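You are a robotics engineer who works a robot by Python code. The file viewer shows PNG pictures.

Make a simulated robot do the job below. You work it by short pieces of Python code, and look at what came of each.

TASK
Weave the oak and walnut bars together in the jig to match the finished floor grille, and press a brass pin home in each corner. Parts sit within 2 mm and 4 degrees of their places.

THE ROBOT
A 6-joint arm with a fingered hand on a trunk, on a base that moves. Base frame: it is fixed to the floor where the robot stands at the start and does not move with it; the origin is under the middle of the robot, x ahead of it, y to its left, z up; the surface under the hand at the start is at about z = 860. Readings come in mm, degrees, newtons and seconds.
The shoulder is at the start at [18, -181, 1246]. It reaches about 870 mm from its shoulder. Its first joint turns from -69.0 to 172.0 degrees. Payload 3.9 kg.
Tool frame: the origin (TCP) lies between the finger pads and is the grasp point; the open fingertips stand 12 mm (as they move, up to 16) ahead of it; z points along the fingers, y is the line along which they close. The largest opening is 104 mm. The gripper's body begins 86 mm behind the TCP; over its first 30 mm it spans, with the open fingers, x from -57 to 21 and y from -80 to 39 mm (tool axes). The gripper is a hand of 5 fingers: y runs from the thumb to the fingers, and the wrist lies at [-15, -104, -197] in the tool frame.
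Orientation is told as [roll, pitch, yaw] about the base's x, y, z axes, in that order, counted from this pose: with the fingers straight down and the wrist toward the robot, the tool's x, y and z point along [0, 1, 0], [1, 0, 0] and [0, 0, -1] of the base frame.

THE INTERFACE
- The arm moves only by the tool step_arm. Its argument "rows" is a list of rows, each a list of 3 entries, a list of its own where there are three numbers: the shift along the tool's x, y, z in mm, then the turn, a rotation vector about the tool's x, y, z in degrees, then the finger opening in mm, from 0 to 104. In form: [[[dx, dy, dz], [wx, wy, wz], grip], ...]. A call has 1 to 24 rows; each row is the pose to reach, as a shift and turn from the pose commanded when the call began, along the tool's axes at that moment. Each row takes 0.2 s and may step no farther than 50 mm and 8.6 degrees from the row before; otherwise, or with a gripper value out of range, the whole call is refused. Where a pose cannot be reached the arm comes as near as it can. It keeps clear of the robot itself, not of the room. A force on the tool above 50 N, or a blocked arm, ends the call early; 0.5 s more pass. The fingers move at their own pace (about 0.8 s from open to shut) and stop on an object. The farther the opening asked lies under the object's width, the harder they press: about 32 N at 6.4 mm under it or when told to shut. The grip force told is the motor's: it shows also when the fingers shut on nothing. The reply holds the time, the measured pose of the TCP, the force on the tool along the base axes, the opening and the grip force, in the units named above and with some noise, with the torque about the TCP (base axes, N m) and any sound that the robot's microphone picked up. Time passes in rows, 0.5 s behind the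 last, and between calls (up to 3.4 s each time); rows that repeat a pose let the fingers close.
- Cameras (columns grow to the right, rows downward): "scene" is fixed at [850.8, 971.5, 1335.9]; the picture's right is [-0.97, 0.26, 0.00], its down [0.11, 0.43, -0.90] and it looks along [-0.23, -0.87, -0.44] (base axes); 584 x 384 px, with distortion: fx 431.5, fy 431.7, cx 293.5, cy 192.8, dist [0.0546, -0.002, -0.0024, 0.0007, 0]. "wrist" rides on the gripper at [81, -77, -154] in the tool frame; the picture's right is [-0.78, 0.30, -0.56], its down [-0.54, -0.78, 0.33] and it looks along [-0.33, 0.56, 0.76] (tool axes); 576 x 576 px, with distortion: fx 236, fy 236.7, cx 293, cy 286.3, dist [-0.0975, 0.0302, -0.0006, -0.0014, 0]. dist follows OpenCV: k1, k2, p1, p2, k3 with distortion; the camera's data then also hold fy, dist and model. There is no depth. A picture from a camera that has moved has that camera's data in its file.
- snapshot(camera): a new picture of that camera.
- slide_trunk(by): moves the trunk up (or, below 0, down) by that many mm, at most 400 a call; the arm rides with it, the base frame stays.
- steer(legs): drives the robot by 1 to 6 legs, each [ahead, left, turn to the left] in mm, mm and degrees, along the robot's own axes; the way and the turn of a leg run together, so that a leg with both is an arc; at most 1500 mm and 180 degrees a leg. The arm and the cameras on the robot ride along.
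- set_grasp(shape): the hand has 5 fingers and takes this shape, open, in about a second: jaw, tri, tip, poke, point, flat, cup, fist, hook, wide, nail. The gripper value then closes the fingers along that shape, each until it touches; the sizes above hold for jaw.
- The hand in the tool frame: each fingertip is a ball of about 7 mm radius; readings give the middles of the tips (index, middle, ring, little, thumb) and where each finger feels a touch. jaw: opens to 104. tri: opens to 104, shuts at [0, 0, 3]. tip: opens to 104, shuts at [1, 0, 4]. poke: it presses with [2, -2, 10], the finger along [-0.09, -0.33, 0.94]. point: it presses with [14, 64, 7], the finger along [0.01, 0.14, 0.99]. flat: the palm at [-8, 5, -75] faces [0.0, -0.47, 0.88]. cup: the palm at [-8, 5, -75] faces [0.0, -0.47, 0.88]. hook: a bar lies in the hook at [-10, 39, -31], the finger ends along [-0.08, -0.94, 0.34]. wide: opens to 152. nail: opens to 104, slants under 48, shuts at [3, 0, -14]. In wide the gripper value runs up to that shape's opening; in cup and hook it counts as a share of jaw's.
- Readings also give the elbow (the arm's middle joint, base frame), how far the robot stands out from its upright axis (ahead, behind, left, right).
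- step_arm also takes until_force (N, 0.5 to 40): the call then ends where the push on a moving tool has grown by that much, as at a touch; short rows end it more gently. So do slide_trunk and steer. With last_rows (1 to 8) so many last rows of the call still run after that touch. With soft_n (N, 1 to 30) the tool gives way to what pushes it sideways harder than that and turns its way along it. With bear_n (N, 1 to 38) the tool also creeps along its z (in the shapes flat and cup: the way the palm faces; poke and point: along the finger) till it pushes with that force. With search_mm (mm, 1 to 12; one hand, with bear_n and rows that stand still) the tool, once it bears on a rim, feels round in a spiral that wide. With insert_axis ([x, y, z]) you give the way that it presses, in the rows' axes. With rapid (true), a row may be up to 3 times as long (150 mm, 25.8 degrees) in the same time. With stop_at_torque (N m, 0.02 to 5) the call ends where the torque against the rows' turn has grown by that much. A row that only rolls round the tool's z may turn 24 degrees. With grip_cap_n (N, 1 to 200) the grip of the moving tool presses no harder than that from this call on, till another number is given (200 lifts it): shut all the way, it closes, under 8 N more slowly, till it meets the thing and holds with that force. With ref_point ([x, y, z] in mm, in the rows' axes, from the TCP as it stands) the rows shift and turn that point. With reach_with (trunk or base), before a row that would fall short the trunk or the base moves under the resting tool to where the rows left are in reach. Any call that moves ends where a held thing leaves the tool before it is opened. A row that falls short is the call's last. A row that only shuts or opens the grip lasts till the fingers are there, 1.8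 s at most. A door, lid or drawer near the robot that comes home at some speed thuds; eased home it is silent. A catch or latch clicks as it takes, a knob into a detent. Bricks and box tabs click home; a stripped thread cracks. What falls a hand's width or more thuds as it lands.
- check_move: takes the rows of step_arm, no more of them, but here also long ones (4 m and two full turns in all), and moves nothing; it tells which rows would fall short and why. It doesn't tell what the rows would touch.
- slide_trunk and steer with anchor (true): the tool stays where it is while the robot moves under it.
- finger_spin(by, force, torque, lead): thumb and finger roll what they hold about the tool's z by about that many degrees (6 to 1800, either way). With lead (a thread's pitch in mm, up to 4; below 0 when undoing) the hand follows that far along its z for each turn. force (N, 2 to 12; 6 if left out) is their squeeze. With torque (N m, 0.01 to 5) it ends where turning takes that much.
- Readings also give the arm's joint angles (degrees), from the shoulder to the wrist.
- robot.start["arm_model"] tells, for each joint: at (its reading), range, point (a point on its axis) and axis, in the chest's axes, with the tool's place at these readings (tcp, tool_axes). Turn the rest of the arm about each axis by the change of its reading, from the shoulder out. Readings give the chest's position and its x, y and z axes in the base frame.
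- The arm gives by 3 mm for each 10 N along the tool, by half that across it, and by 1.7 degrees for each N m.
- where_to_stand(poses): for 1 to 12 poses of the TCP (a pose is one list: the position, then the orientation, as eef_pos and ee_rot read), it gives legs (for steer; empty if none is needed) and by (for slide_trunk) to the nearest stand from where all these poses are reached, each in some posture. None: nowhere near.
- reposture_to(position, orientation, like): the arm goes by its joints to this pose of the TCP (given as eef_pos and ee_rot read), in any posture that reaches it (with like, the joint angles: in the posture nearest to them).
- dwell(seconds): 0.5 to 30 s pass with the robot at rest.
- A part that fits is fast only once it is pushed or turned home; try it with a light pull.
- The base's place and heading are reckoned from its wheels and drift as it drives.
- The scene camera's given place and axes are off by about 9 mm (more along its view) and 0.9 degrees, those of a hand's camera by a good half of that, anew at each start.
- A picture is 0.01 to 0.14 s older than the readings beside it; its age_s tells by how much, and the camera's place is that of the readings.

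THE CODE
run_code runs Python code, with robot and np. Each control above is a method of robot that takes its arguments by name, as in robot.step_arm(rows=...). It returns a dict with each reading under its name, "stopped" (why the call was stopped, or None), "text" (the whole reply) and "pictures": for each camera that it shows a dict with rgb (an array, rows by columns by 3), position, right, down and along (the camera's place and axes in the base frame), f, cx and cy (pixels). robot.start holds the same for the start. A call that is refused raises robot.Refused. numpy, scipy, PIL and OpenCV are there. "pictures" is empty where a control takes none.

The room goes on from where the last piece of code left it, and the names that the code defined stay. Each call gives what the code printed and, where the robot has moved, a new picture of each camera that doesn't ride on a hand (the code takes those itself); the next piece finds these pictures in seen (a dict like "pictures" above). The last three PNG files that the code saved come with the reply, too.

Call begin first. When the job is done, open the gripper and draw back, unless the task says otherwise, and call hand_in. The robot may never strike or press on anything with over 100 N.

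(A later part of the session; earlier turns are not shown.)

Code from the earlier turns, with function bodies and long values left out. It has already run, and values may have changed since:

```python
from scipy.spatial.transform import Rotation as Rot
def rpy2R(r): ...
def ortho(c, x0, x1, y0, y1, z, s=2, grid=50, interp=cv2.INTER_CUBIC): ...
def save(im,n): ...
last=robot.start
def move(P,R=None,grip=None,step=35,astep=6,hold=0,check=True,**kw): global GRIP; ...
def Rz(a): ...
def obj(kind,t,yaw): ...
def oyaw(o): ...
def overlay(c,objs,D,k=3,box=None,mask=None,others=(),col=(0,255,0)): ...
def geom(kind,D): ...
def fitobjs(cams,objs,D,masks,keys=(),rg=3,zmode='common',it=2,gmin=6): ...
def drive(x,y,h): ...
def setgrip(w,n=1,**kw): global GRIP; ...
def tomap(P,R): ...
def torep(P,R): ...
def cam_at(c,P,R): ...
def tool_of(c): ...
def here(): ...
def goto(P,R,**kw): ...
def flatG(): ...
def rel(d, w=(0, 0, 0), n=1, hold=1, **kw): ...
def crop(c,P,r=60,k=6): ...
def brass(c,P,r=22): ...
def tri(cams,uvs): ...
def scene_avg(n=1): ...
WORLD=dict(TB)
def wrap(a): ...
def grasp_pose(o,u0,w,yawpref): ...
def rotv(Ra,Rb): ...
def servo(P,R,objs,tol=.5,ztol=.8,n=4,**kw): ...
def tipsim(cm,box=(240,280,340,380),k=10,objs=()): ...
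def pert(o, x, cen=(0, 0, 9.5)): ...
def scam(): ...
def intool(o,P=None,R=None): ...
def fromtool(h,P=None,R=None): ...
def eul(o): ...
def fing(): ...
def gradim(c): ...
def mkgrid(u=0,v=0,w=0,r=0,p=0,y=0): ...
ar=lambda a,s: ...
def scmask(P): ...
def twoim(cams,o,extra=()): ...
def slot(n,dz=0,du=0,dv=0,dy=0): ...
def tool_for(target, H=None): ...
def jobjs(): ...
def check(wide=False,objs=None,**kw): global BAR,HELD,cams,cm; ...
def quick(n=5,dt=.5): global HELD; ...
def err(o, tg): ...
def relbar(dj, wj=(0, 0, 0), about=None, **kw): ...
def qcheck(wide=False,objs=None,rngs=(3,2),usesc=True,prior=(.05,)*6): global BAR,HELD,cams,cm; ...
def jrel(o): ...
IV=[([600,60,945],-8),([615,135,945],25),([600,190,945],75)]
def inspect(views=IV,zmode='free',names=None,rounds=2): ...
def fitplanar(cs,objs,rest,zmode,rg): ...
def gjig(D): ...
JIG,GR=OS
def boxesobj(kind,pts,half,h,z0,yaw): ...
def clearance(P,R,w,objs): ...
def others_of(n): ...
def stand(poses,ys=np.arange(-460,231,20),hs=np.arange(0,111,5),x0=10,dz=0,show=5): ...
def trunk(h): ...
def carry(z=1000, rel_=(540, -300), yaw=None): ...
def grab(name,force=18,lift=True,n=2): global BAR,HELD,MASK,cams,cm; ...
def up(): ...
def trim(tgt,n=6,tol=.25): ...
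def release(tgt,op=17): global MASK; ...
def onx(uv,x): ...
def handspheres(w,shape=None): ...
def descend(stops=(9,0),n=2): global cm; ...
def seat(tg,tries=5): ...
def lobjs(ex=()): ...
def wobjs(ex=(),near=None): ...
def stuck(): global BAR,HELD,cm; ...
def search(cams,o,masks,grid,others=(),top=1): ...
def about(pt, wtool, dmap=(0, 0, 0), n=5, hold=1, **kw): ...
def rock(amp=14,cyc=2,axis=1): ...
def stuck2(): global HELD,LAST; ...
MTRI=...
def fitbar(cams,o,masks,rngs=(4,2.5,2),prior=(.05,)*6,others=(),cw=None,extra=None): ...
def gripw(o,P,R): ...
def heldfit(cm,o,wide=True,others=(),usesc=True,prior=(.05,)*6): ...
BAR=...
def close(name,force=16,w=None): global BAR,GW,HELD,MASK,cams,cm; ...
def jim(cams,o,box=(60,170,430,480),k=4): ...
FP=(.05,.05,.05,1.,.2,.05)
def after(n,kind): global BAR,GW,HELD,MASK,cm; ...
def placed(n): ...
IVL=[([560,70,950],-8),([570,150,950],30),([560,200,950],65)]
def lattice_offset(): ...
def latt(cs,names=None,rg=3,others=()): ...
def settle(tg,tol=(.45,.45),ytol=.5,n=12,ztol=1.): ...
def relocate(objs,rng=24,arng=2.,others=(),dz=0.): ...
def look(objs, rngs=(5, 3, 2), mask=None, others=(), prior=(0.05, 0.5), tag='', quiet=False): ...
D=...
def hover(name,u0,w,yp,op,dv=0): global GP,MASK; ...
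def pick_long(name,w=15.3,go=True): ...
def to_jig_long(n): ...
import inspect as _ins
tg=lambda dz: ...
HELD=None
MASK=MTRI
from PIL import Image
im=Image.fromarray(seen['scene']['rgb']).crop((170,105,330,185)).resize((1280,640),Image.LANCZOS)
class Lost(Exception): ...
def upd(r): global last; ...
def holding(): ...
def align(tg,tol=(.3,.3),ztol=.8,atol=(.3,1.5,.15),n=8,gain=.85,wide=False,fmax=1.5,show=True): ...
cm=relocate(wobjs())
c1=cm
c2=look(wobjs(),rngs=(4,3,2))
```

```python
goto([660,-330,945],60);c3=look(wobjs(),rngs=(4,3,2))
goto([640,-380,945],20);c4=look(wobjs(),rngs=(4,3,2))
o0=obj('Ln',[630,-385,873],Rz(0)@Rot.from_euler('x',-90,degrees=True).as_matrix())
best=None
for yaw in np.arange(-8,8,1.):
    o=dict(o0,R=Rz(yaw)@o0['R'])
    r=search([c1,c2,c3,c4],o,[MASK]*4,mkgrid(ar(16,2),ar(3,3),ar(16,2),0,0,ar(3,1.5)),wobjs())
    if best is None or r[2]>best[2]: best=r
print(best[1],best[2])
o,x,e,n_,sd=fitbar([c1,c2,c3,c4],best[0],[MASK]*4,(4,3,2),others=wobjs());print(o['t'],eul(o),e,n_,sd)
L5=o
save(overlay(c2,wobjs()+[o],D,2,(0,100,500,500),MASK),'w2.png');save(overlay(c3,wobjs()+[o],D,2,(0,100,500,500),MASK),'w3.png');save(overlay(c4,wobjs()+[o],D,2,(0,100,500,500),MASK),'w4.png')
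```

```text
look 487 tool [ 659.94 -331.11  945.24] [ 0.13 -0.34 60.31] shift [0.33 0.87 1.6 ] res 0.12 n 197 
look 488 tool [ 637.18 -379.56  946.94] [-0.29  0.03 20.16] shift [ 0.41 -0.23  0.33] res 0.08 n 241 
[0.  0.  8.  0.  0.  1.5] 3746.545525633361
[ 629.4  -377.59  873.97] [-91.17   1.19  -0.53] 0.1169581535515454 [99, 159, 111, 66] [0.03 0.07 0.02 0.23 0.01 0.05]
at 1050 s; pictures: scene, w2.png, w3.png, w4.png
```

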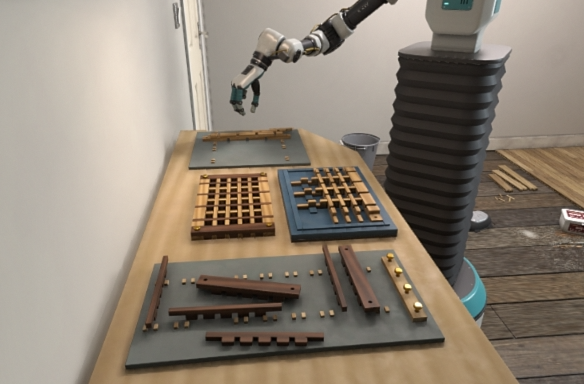

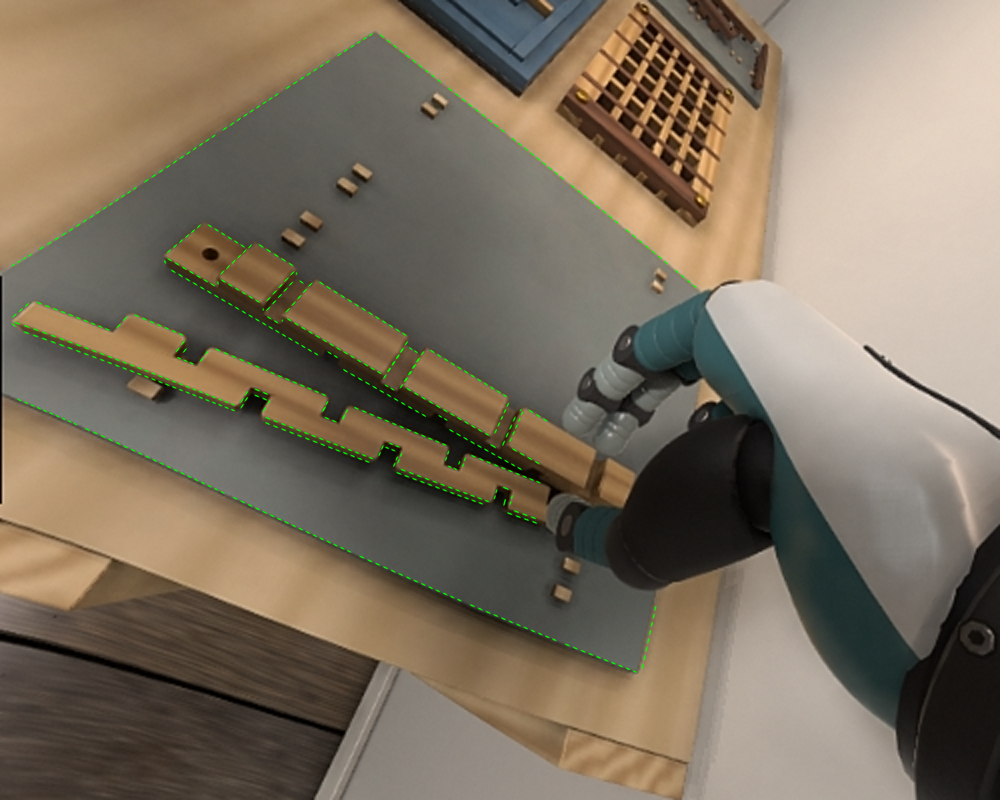

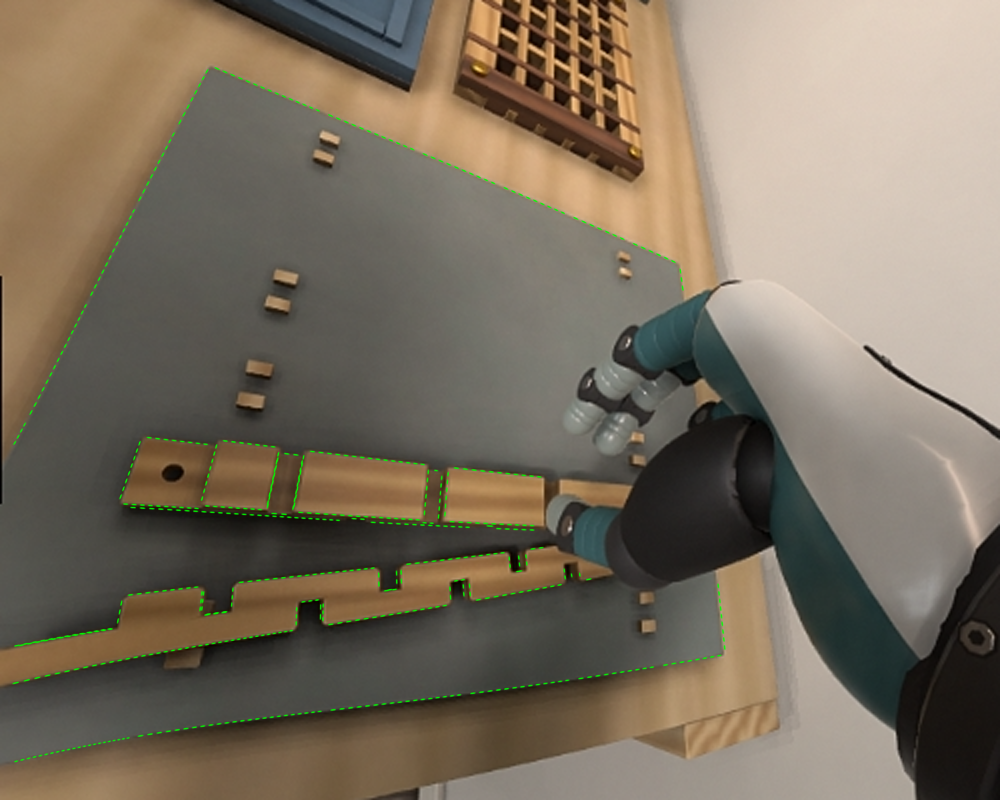

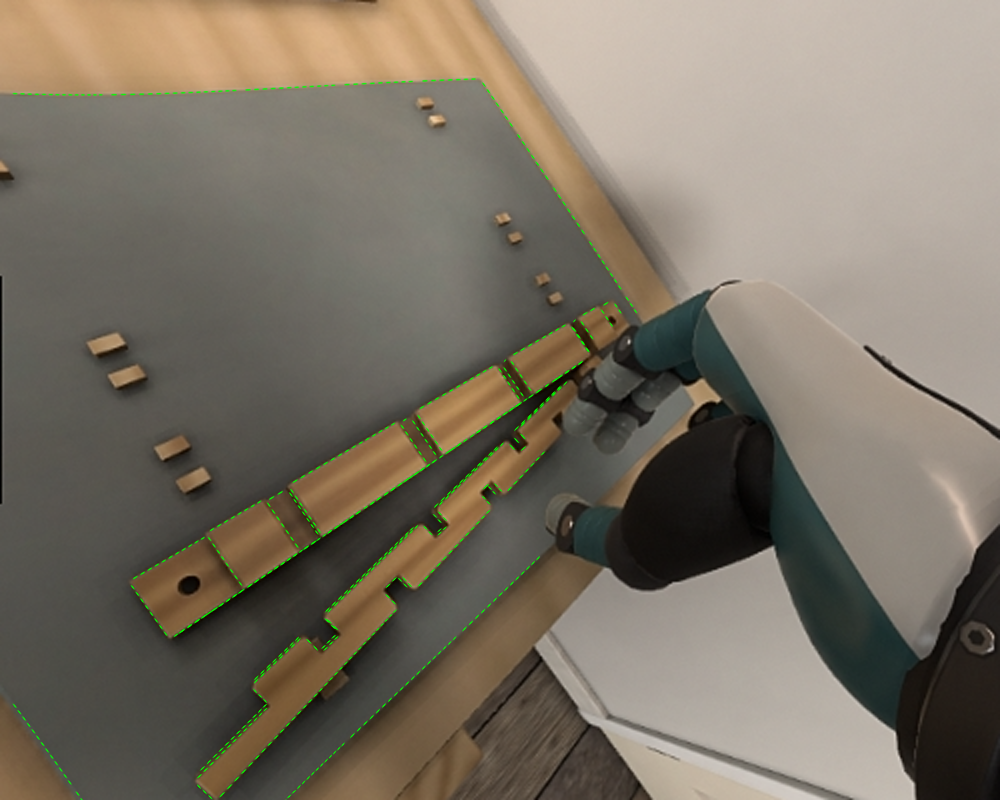

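```python
import time
WORLD['L5']=L5
for u0 in (0,-5,-10):
  for op in (27,28,30):
    P,R=grasp_pose(WORLD['L4'],u0,14.5,80);print(u0,op,clearance(P,R,op,others_of('L4')))
print(WORLD['LT']['t'],oyaw(WORLD['LT']))
```

```text
0 27 {'LT': 5.7, 'L5': -1.1}
0 28 {'LT': 5.7, 'L5': -1.5}
0 30 {'LT': 5.7, 'L5': -2.2}
-5 27 {'LT': 5.7, 'L5': -0.7}
-5 28 {'LT': 5.7, 'L5': -1.1}
-5 30 {'LT': 5.7, 'L5': -1.9}
-10 27 {'LT': 5.7, 'L5': -0.2}
-10 28 {'LT': 5.7, 'L5': -0.7}
-10 30 {'LT': 5.7, 'L5': -1.5}
[ 653.55 -268.83  866.3 ] -8.109820802801565
at 1050 s; pictures: none, as the robot has not moved
```

```python
a=ortho(c4,460,840,-460,-100,871.8,s=2.5,grid=20);b=ortho(c2,460,840,-460,-100,871.8,s=2.5,grid=20)
save(a,'a.png');save(b,'b.png')
```

```text
at 1050 s; pictures: a.png, b.png
```

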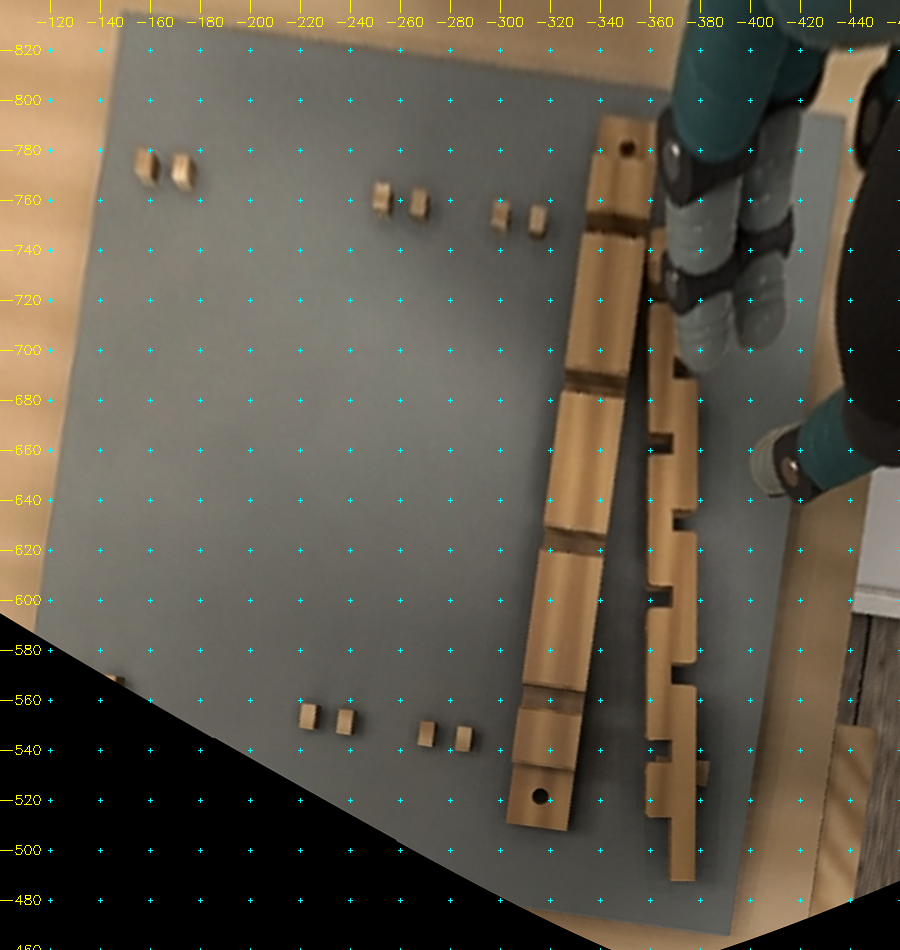

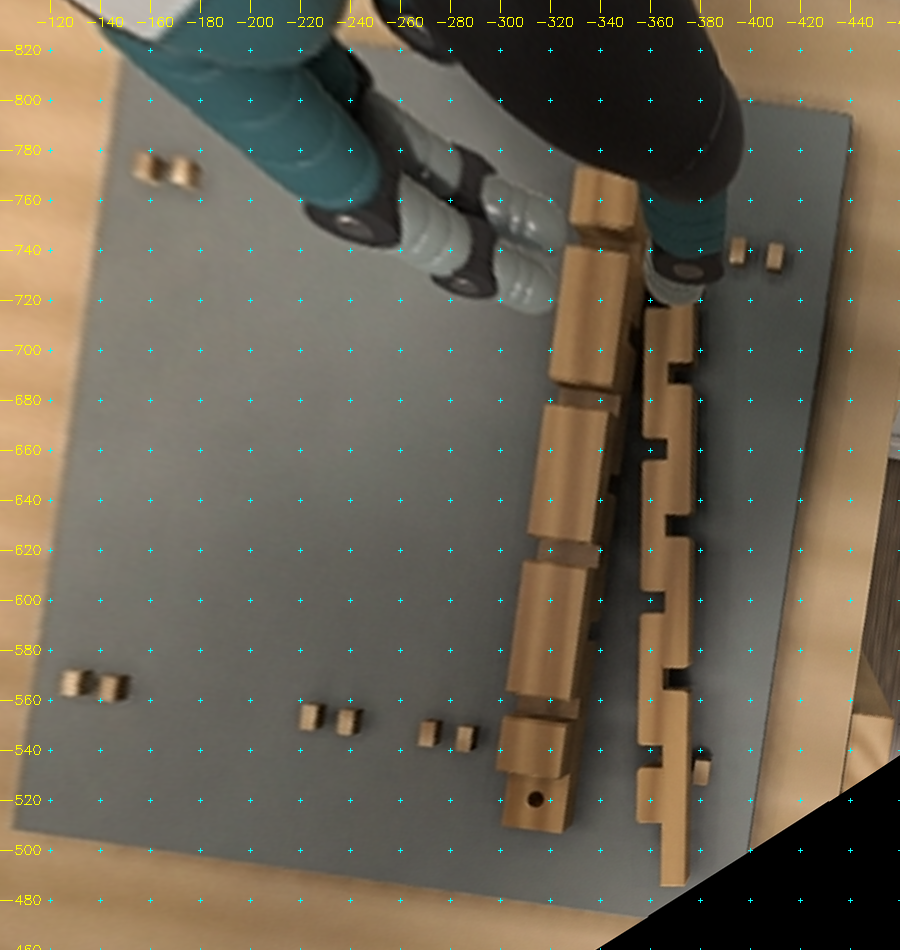

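```python
op=46;R=rpy2R([0,0,86]);th=np.array([584,-347,878.8]);P=th-R@np.array([0,-op/2-7.5,3.3])
print(P,clearance(P,R,op,others_of('x')))
goto(P+[0,0,60],R,grip=op,step=25,astep=5);cm=look(wobjs(),rngs=(4,3,2))
cm=servo(P+[0,0,22],R,wobjs(),rngs=(3,2),tol=.7);fing()
th_now=here()[0]+here()[1]@np.array(last['fingertips'][4]);print('thumb',th_now)
save(overlay(cm,wobjs(),D,3,(40,170,430,500),MASK),'w.png')
```

```text
[ 586.13 -316.57  882.1 ] {'L4': 2.1, 'LT': 3.4, 'L5': 2.7}
look 489 tool [ 586.94 -315.73  940.81] [-0.2   0.14 85.8 ] shift [ 0.18 -0.56 -0.66] res 0.21 n 260 
look 490 tool [ 586.87 -315.67  940.91] [-0.2   0.13 85.79] shift [-0.07 -0.04  0.  ] res 0.23 n 259 DOUBTFUL
servo 4 left [ 0.32 -0.09  0.37] [ 0.05 -0.03  0.22]
w 43.7 ff 0.1 [[8.4, 30.3, 4.1], [-9.1, 29.0, 4.3], [-0.3, -31.3, 2.5]] None F [-0.2, 0.4, 0.3]
thumb [ 583.8  -347.72  901.25]
at 1060 s; pictures: scene, w.png
```

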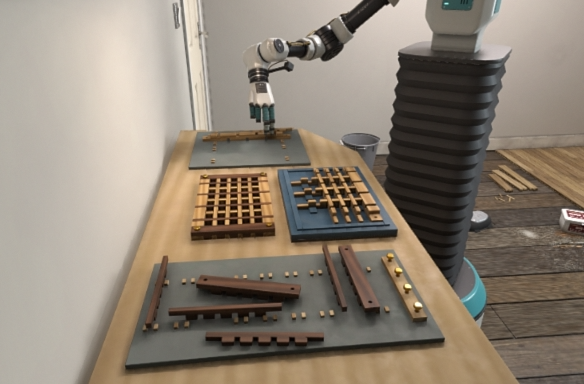

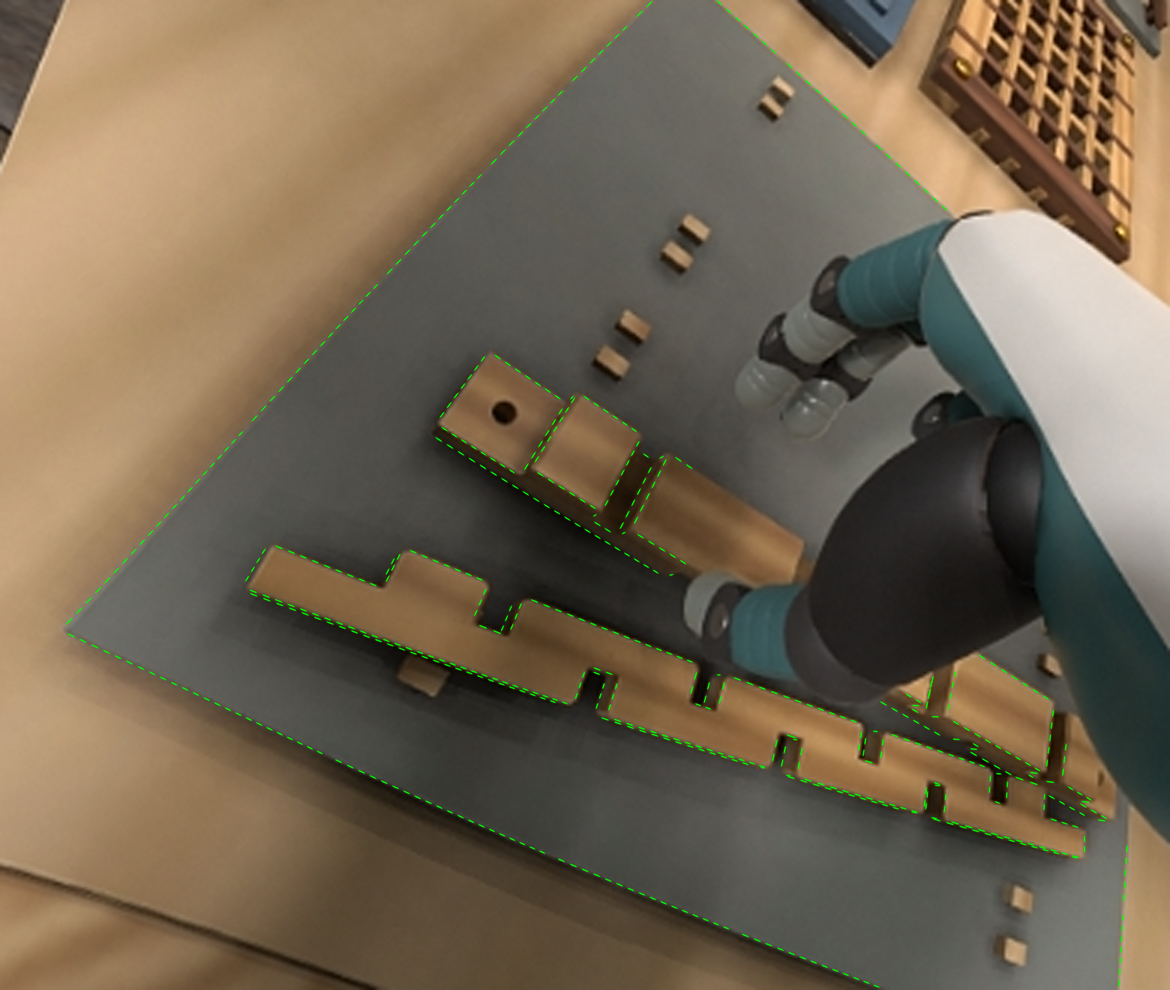

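```python
def refit(names,cams_,prior=(.05,.05,100,100,100,.05),rngs=(3,2)):
    for k in names:
        o,x,e,n_,sd=fitbar(cams_,WORLD[k],[MASK]*len(cams_),rngs,prior,others=wobjs([k]));print(k,'moved',x,'res %.2f'%e,n_,o['t'],eul(o));WORLD[k]=o
def tips(): 
    P,R=here();return np.array(last['fingertips'])@R.T+P
refit(['L4'],[cm]);refit(['L5'],[cm],(.05,.5,.05,.5,.05,.5))
rel([0,.4,-22.6],n=12,until_force=2);cm=look(wobjs(),rngs=(3,2));print(tips()[4],last.get('touch'),last['mean force'])
def track(name,grid,rngs=(2.5,2,1.5),prior=(.05,)*6,objs=None):
    global cm
    cm=look(objs or wobjs([name]),rngs=(3,2),others=[WORLD[name]],quiet=True)
    o,g,s=search([cm],WORLD[name],[MASK],grid,wobjs([name]))
    o,x,e,n_,sd=fitbar([cm],o,[MASK],rngs,prior,others=wobjs([name]));WORLD[name]=o;print(name,g,o['t'],eul(o),'res %.2f'%e,n_,'sd',sd)
if not last.get('touch'):
    for k in range(2):
        rel([0,-5,0],n=4,until_force=2.5);print(last.get('touch'),last['mean force'])
        track('L5',mkgrid(ar(2,1),0,ar(6,1),0,ar(3,.5),0),prior=(.05,.5,.05,.3,.05,.5));print(tips()[4])
save(overlay(cm,wobjs(),D,3,(40,170,430,500),MASK),'w.png')
```

```text
L4 moved [-0.38  0.3  -0.    0.   -0.    0.07] res 0.13 [113] [ 648.31 -333.21  866.3 ] [ 0.   -0.   -7.61]
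L5 moved [ 0.68  1.02  0.15  0.51  0.04 -0.31] res 0.16 [89] [ 630.05 -377.46  872.84] [-90.66   0.89  -0.57]
look 495 tool [ 585.08 -316.13  880.24] [ 0.03  0.05 85.79] shift [-0.45 -0.25  0.52] res 0.17 n 271 
[ 583.08 -347.37  877.77] None [0.07, 0.04, 0.02]
Traceback (most recent call last):
  File "code112", line 15, in <module>
    rel([0,-5,0],n=4,until_force=2.5);print(last.get('touch'),last['mean force'])
                                                              ~~~~^^^^^^^^^^^^^^
KeyError: 'mean force'
at 1065 s; pictures: scene
```

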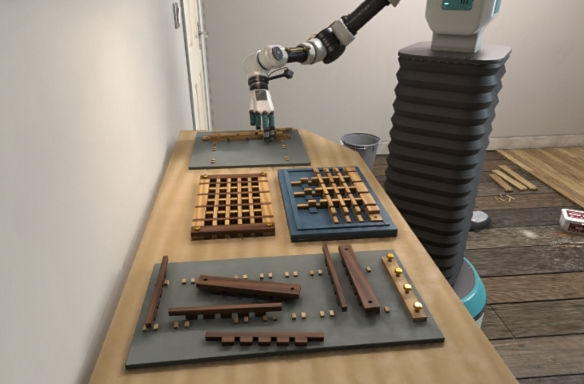

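```python
def mf(): return np.array(last.get('mean force',last['force']))
print(last['stopped'],last.get('touch'),mf())
track('L5',mkgrid(ar(2,1),0,ar(6,1),0,ar(3,.5),0),prior=(.05,.5,.05,.3,.05,.5));print(tips()[4])
save(overlay(cm,wobjs(),D,3,(40,170,430,500),MASK),'w.png')
```

```text
None None [0.7 0.  0.1]
L5 [ 0.   0.  -2.   0.  -0.5  0. ] [ 630.12 -379.01  872.72] [-90.28   0.7   -0.05] res 0.19 [86] sd [0.05 0.09 0.04 0.47 0.02 0.07]
[ 584.12 -351.92  877.85]
at 1065 s; pictures: scene, w.png
```

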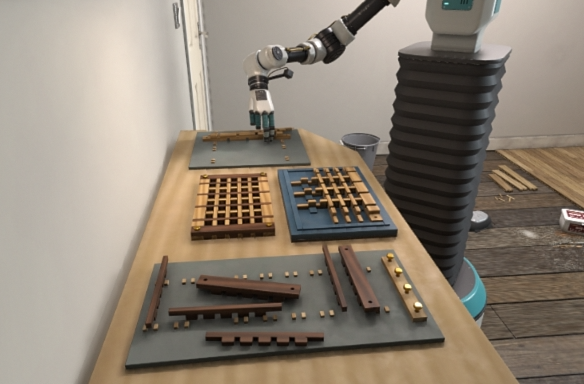

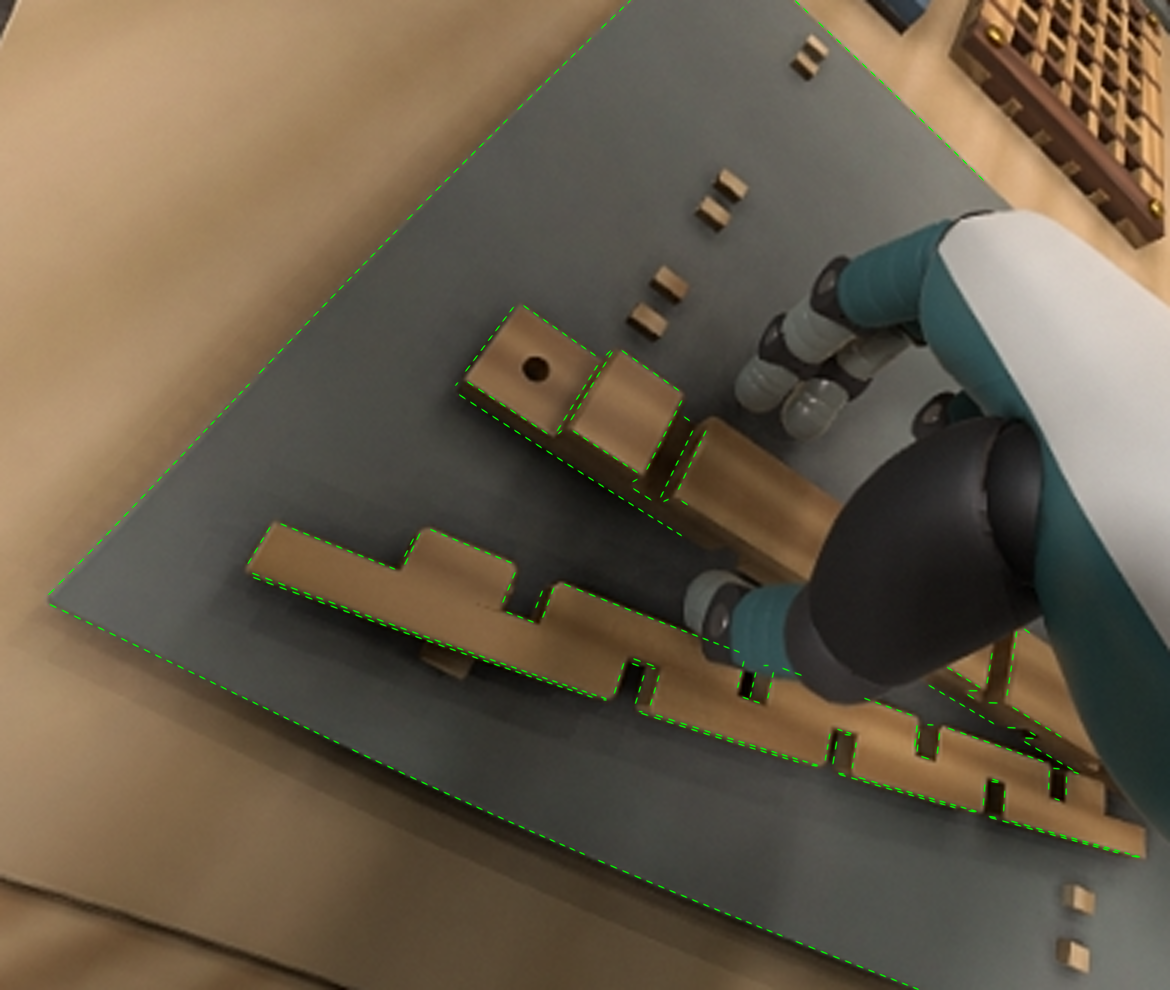

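```python
rel([0,-4.5,0],n=4,until_force=2.5);print(last.get('touch'),mf())
track('L5',mkgrid(ar(2,1),0,ar(6,1),0,ar(3,.5),0),prior=(.05,.5,.05,.3,.05,.5));print(tips()[4])
rel([0,4,0],n=2);rel([0,0,35],n=5)
ca=look(wobjs(),rngs=(3,2))
goto([640,-345,930],70);cb=look(wobjs(),rngs=(3,2))
refit(['L4'],[ca,cb]);refit(['L5'],[ca,cb],(.05,)*6)
for op in (28,30,32):
    P,R=grasp_pose(WORLD['L4'],0,14.3,80);print(op,clearance(P,R,op,others_of('L4')))
save(overlay(cb,wobjs(),D,3,(40,170,430,500),MASK),'w.png')
```

```text
None [ 0.3 -0.1  1. ]
L5 [ 0.   0.  -4.   0.  -0.5  0. ] [ 630.35 -382.98  872.57] [-89.94   0.76   0.59] res 0.16 [83] sd [0.05 0.09 0.04 0.48 0.02 0.07]
[ 584.25 -356.86  878.93]
look 498 tool [ 587.19 -321.08  916.21] [ 0.04  0.12 85.81] shift [ 0.07  0.66 -1.28] res 0.18 n 255 
look 499 tool [ 639.77 -344.07  930.81] [-0.08  0.12 69.88] shift [1.23 1.33 0.63] res 0.18 n 264 
L4 moved [-0.13  0.18 -0.    0.   -0.    0.01] res 0.12 [106, 122] [ 648.21 -333.01  866.3 ] [ 0.  -0.  -7.6]
L5 moved [-0.34 -0.52 -0.01  2.03 -0.01  0.19] res 0.10 [192, 111] [ 630.01 -382.99  872.76] [-87.91   0.95   0.61]
28 {'LT': 5.5, 'L5': 3.5}
30 {'LT': 5.5, 'L5': 2.6}
32 {'LT': 5.5, 'L5': 1.7}
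at 1071 s; pictures: scene, w.png
```

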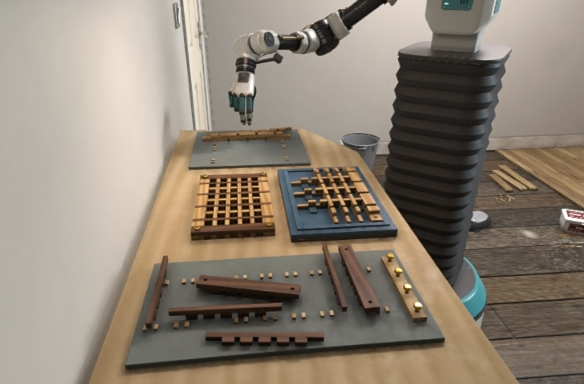

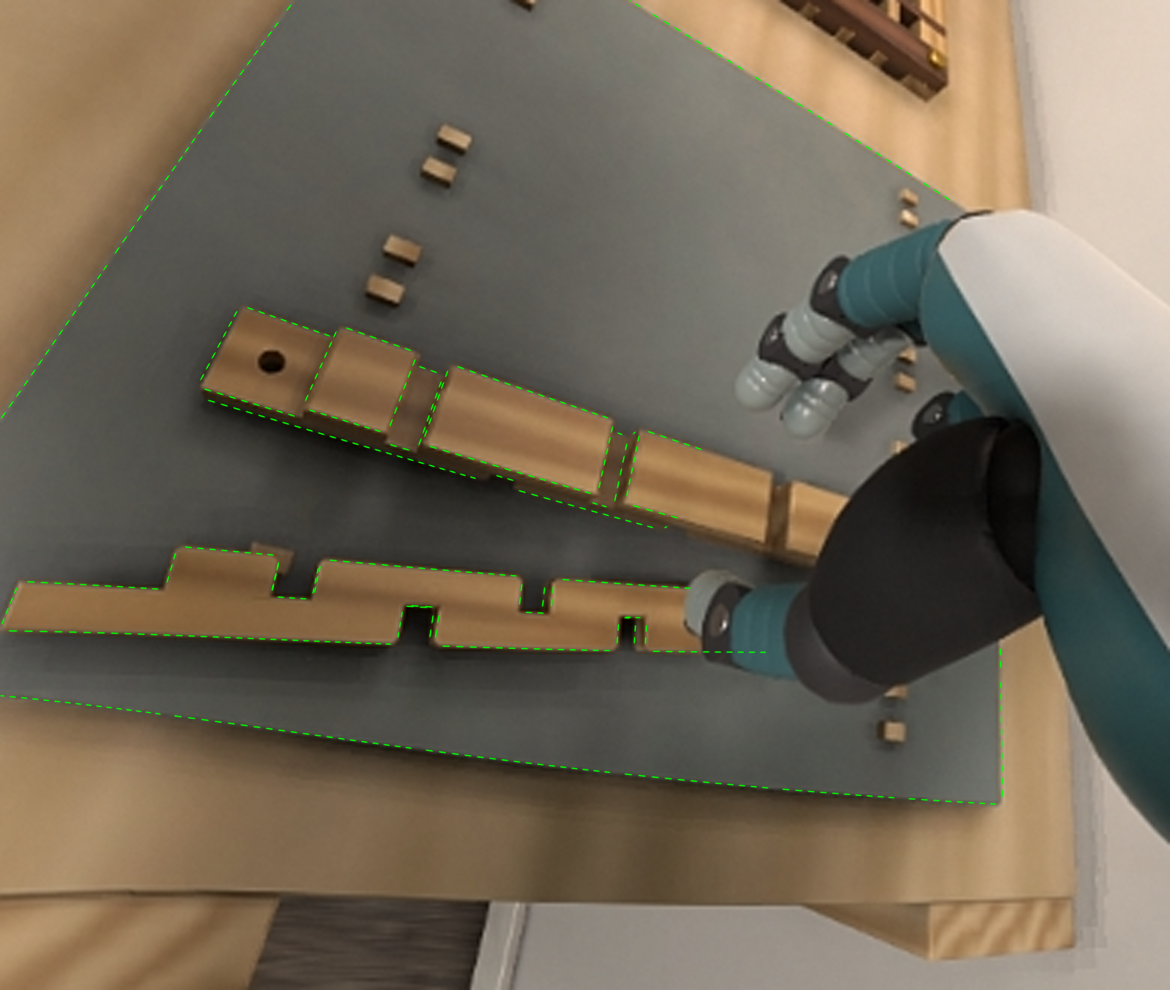

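```python
cm=hover('L4',0,14.3,80,30)
if descend():
    close('L4',16)
    rel([0,0,9],n=6);print(mf())
    upd(robot.dwell(seconds=1.));qcheck(True,objs=wobjs(),usesc=False);print(HELD['t'],eul(HELD));fing()
save(overlay(cm,[BAR]+wobjs(),D,3,(40,170,430,500),MASK),'w.png')
```

```text
relocate [-1.5 -1.5  0.   0. ] score 4.24 next 3.40
look 501 tool [ 646.84 -332.47  948.57] [ 0.05  0.11 82.56] shift [-0.45  0.33  0.37] res 0.14 n 270 
look 502 tool [ 647.46 -333.99  914.29] [ 0.04  0.06 82.56] shift [ 0.45  0.55 -2.38] res 0.17 n 291 
bar moved [ 0.67  0.11 -0.    0.   -0.    0.03] 0.09989715187007103 [147]
servo 3 left [-0.25  0.1   0.23] [ 0.15  0.15 -0.12]
{'LT': 5.5, 'L5': 2.6}
servo 2 left [-0.33 -0.5   0.35] [ 0.11 -0.01  0.35]
servo 2 left [ 0.12 -0.23 -0.18] [ 0.1  -0.08 -0.16]
w 22.1 ff 3.1 [[9.2, 17.0, 3.7], [-8.1, 16.9, 3.8], [-0.1, -19.5, 2.4]] [[8.6, 10.8, 4.5], [-7.3, 11.0, 3.8], None, None, [0.8, -13.7, 2.9]] F [0.5, -0.1, 0.1]
w 18.3 ff 15.9 [[8.1, 14.9, 3.9], [-9.7, 16.2, 3.5], [0.1, -17.9, 3.8]] [[7.7, 11.3, 4.1], [-8.5, 9.9, 3.8], None, None, [-0.2, -13.3, 2.6]] F [0.4, -1.1, -0.1]
bar [ 648.48 -333.39  865.9 ] [-0.12 -0.37 -7.6 ] res 0.10 [130] sd [0.04 0.05 0.08 0.16 0.06 0.03] w 14.8
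was [ 648.88 -332.99  866.3 ] [ 0.   -0.   -7.57] held [ 0.11 -0.61 18.43] [ 179.97    0.44 -179.8 ]
[ 0.1  0.  -0.7]
[ 0.32 -0.66 18.49] [ 179.55   -0.37 -179.89]
w 18.2 ff 16.8 [[8.1, 14.9, 3.9], [-9.7, 16.2, 3.5], [0.1, -17.9, 3.8]] [[7.9, 10.5, 4.2], [-9.4, 10.6, 3.9], None, None, [0.7, -13.8, 2.8]] F [0.5, -0.3, -1.2]
at 1093 s; pictures: scene, w.png
```

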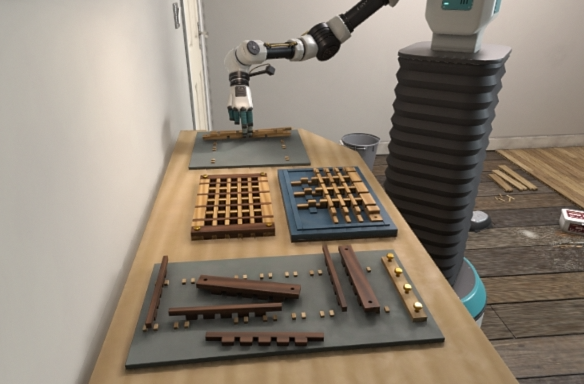

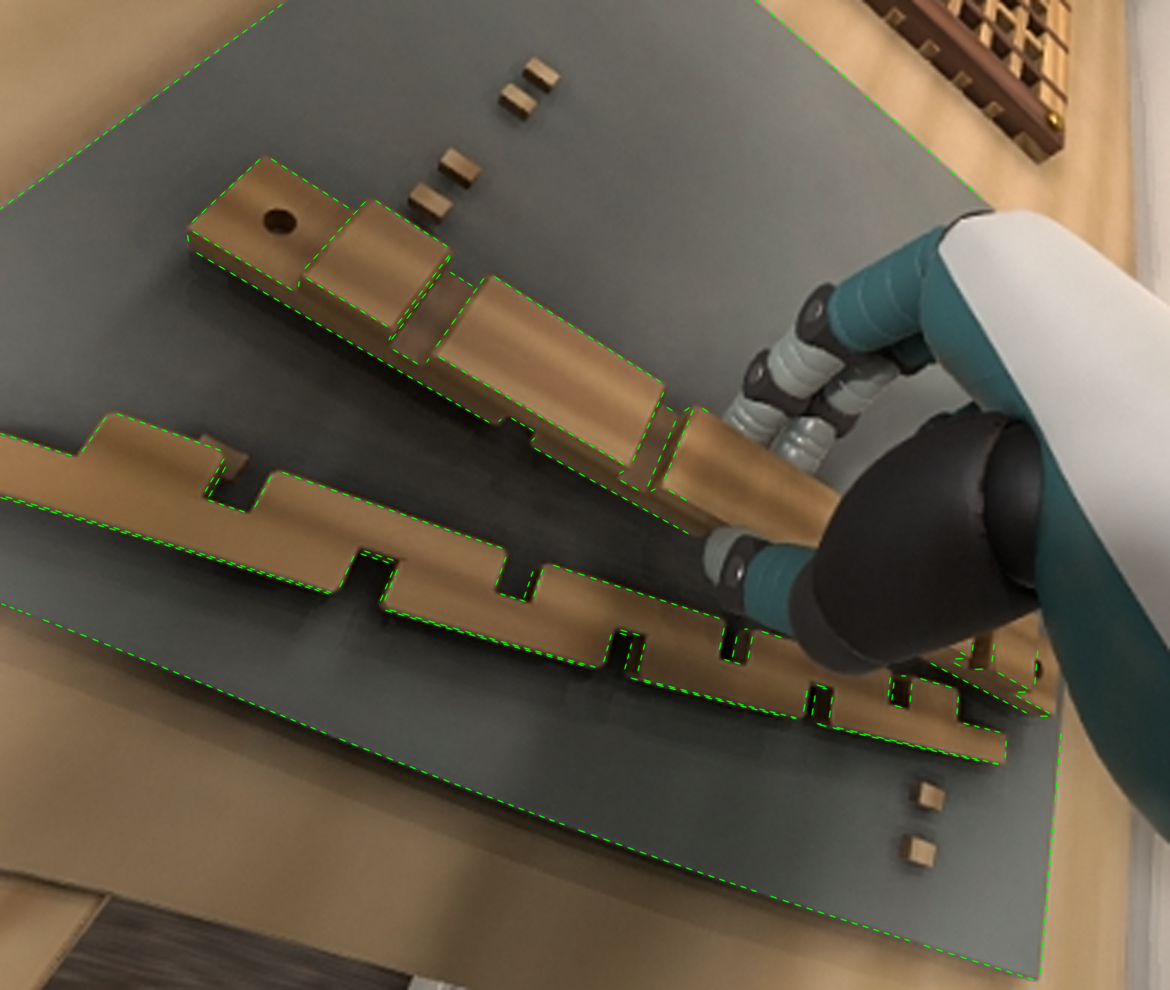

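```python
rel([0,0,20],n=5)
n='Lw0'; to_jig_long(n); du,dv=lattice_offset(); print(du,dv)
tg=lambda dz:slot(n,dz,du,dv)
align(tg(26),tol=.7,ztol=1.5,atol=(.4,1.5,.4),n=5,wide=True)
ok=align(tg(22),tol=.5,ztol=1.2,atol=(.4,1.5,.35),n=8,wide=True)
print(ok,HELD['t'],eul(HELD));fing()
save(overlay(cm,[BAR]+jobjs(),D,3,(40,170,430,500),MASK),'w.png')
```

```text
base [-62.6, 107.1, 40.6] None [584.0, 302.0, 284.0, 364.0]
relocate [0. 3. 0. 0.] score 4.28 next 3.35
look 516 tool [599.87 126.33 962.38] [-0.84 -0.32 -7.4 ] shift [ 0.1   0.56 -0.52] res 0.17 n 928 
look 517 tool [599.86 126.34 962.32] [-0.84 -0.32 -7.39] shift [ 0.08  0.02 -0.05] res 0.17 n 927 
bar [598.93 126.15 944.21] [ -0.83  -1.75 -97.5 ] res 0.07 [163, 19] sd [0.04 0.04 0.09 0.11 0.06 0.03] w 14.5
   held [-0.05 -0.99 18.11] [ 178.85    0.91 -179.9 ]
w 17.6 ff 15.6 [[8.8, 16.0, 4.3], [-9.7, 16.2, 3.5], [0.1, -17.9, 3.8]] [[9.4, 10.1, 4.1], [-9.0, 11.1, 3.9], None, None, [0.1, -12.7, 3.5]] F [0.6, -0.1, -1.8]
0.15728725723505182 -0.12544781178798312
0 err [ -5.27  -2.04 -39.96] [-0.85 -1.78 -0.18] F [-0.23  0.31 -0.6 ]
1 err [ 0.58  0.31 -7.12] [0.18 0.42 0.46] F [ 0.11  0.03 -1.24]
2 err [-0.95 -0.13 -1.92] [ 0.13 -0.26 -0.8 ] F [-0.13  0.08 -0.81]
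3 err [ 0.19  0.06 -0.53] [ 0.    0.12 -1.07] F [-0.12  0.01 -0.4 ]
4 err [ 0.39  0.26 -0.41] [-0.09  0.12  0.22] F [ 0.15 -0.18 -0.21]
0 err [ 0.36  0.19 -4.35] [-0.09  0.11  0.21] F [-0.27  0.21 -0.55]
1 err [0.97 0.32 0.1 ] [ 0.2  -0.25  1.95] F [-0.15 -0.08 -0.8 ]
2 err [-1.41  0.06  0.35] [0.11 0.27 0.38] F [-0.53  0.12 -0.82]
3 err [0.62 0.54 0.39] [-0.07 -0.3  -0.46] F [ 0.03  0.31 -0.6 ]
4 err [-0.42 -0.37  0.45] [ 0.13  1.48 -3.05] F [ 0.12  0.02 -0.77]
5 err [ 0.23 -1.14 -1.11] [ 0.51 -0.08  1.41] F [-0.06  0.08 -0.62]
6 err [-0.78  0.65  0.17] [0.4  0.09 0.35] F [ 0.11  0.11 -0.27]
7 err [0.16 0.73 0.14] [ 0.31 -0.07 -0.08] F [ 0.03  0.16 -0.87]
8 err [-0.86  0.58  0.44] [ 0.32  0.07 -0.15] F [-0.16  0.49 -0.4 ]
False [ 0.08 -0.95 18.48] [179.3   -0.16 179.56]
w 17.7 ff 16.3 [[7.7, 15.1, 4.1], [-8.5, 15.6, 4.1], [-0.2, -17.8, 3.3]] [[8.7, 11.0, 4.2], [-9.2, 10.6, 3.6], None, None, [0.1, -12.2, 2.8]] F [-0.5, 0.5, -0.5]
at 1124 s; pictures: scene, w.png
```

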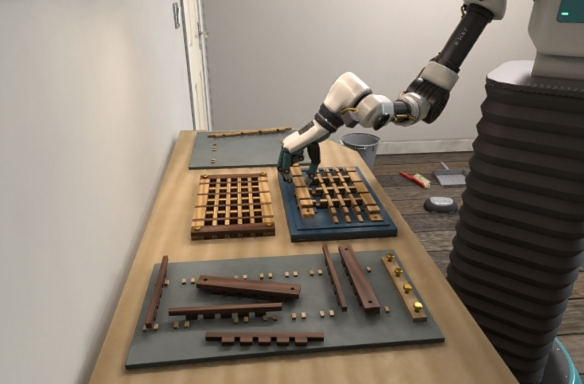

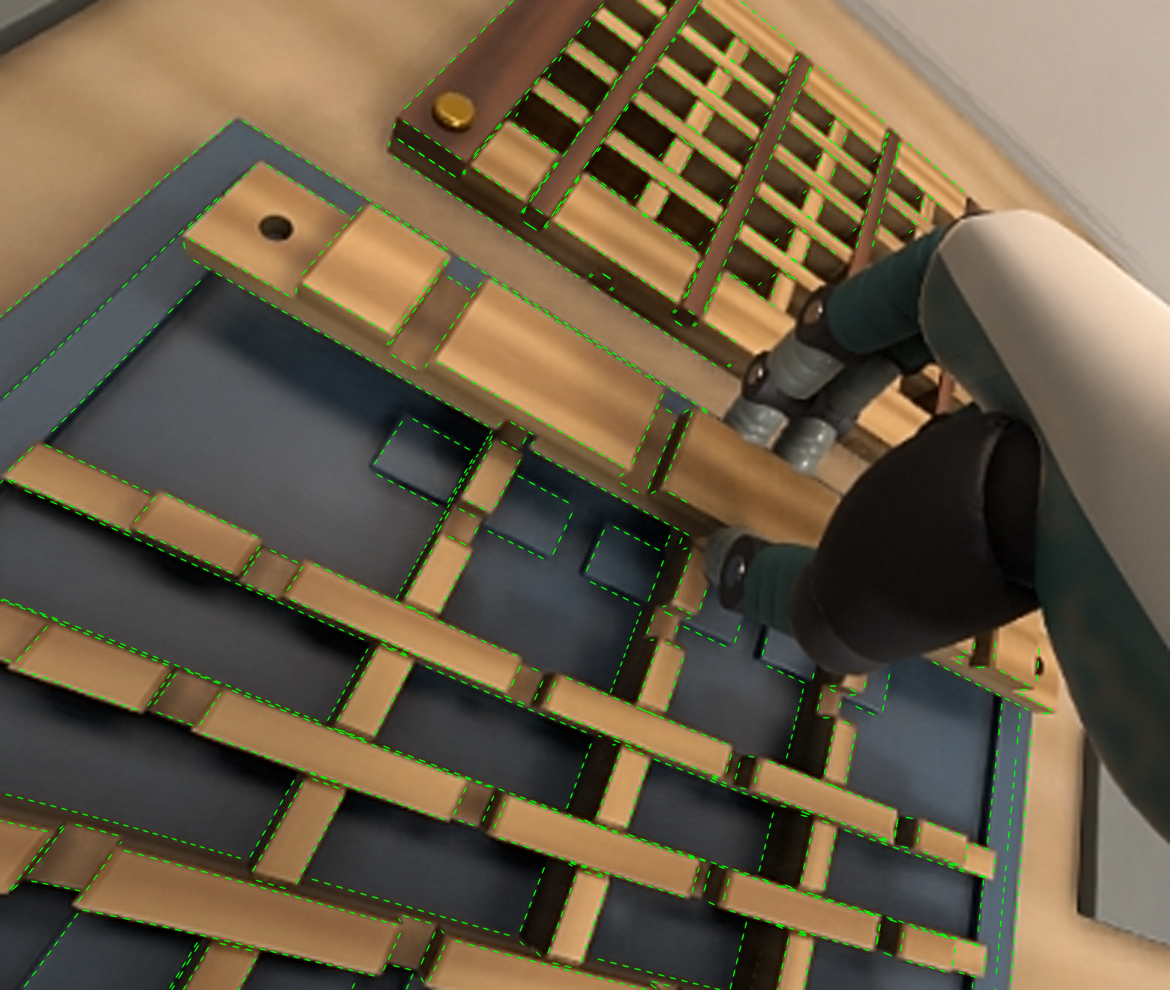

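```python
tg=lambda dz:slot(n,dz,du,dv-.15)
d,w=err(BAR,tg(15.8));relbar([d[0]*.7,d[1]*.7,d[2]],until_force=2,n=4);print(last['stopped'],last['force'])
ok=settle(tg(15.5),tol=(.4,.45),ytol=.35,n=14);print(ok);fing()
if ok:
    setgrip(32,2);cams=after(n,'Lw')
save(overlay(cm,[BAR]+jobjs(),D,3,(40,170,430,500),MASK),'w.png')
```

```text
None [0.6, -0.6, -1.0]
0 err [ 0.19  0.08 -1.06] [ 0.34  0.34 -0.05] F [ 0.17  0.24 -0.73]
1 err [0.22 0.37 0.05] [ 0.33  0.11 -0.12] F [ 0.07 -0.01 -0.7 ]
True
w 17.7 ff 15.5 [[7.7, 15.1, 4.1], [-8.5, 15.6, 4.1], [-0.2, -17.8, 3.3]] [[7.6, 10.8, 4.8], [-8.7, 11.0, 4.5], None, None, [0.4, -13.2, 2.8]] F [0.0, -0.2, -0.2]
look 534 tool [601.5  120.36 912.4 ] [-0.08 -0.99 -8.02] shift [ 0.12  0.06 -0.02] res 0.22 n 1062 DOUBTFUL
after (array([-0.41,  0.87, -0.  ]), array([-0.11, -0.23,  0.12])) 0.06724810970521333 [127, 22]
at 1129 s; pictures: scene, w.png
```

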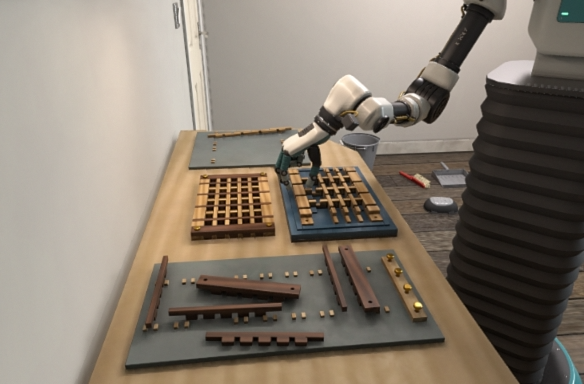

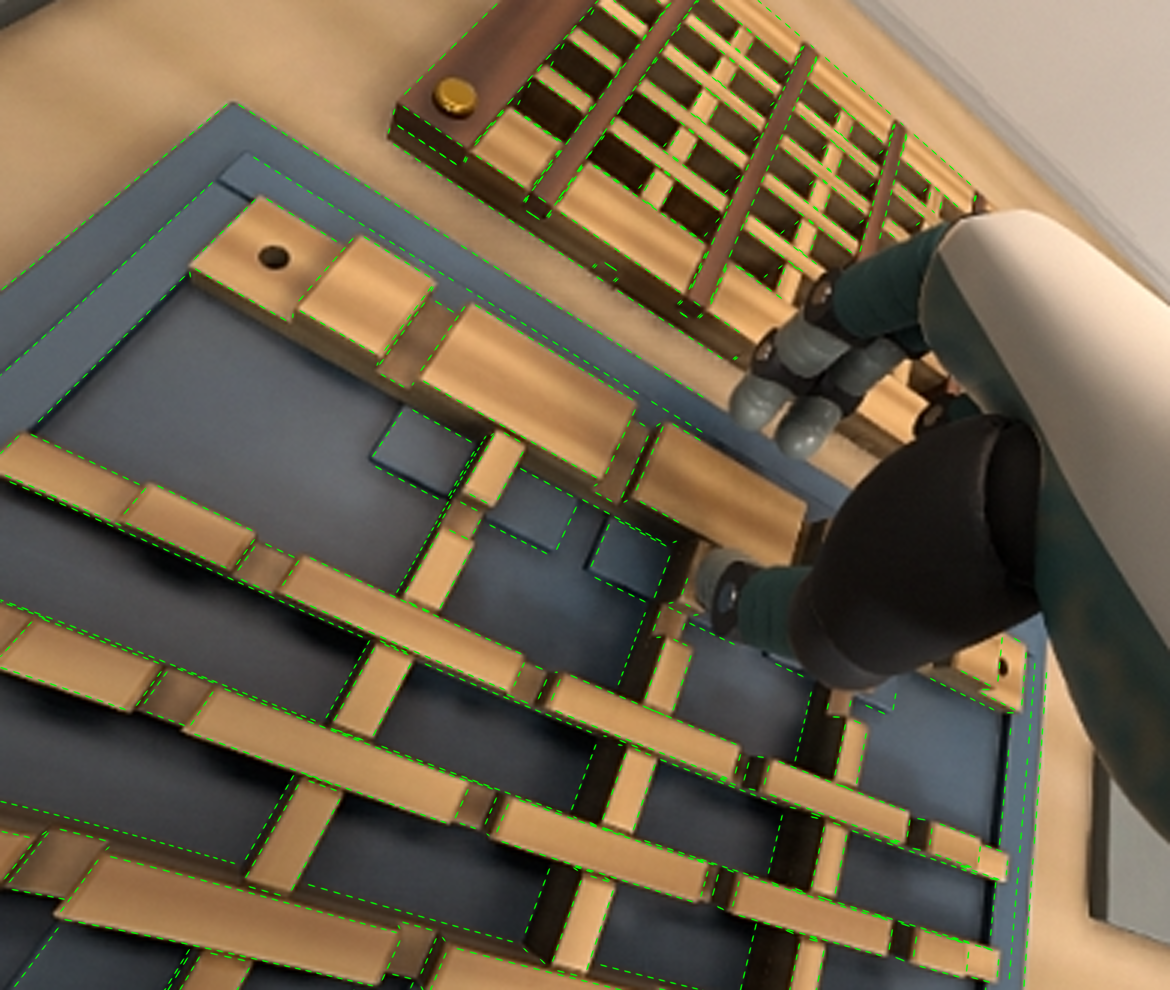

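```python
placed(n)
print(IVL,IV)
r=inspect(IVL,zmode='fixed')
```

```text
[([560, 70, 950], -8), ([570, 150, 950], 30), ([560, 200, 950], 65)] [([600, 60, 945], -8), ([615, 135, 945], 25), ([600, 190, 945], 75)]
@O0 [-60.21  -0.17   0.  ] 0.13651977663008097
@O2 [60.16 -0.08  0.  ] -0.030891992050214867
@O1 [0.06 0.37 0.  ] 0.13201745266582066
@Lw1 [ 0.22 73.21  0.  ] -0.1407006751321802
@Ln3 [ 0.22 38.76 -0.  ] 0.04211885315503139
@Ln2 [ 0.2  12.65 -0.  ] 0.010444515979131097
@Ln1 [  0.16 -13.46  -0.  ] -0.024854725204519923
@Lw0 [  0.18 -74.01  -0.  ] -0.04710949666670672
at 1137 s; pictures: scene
```

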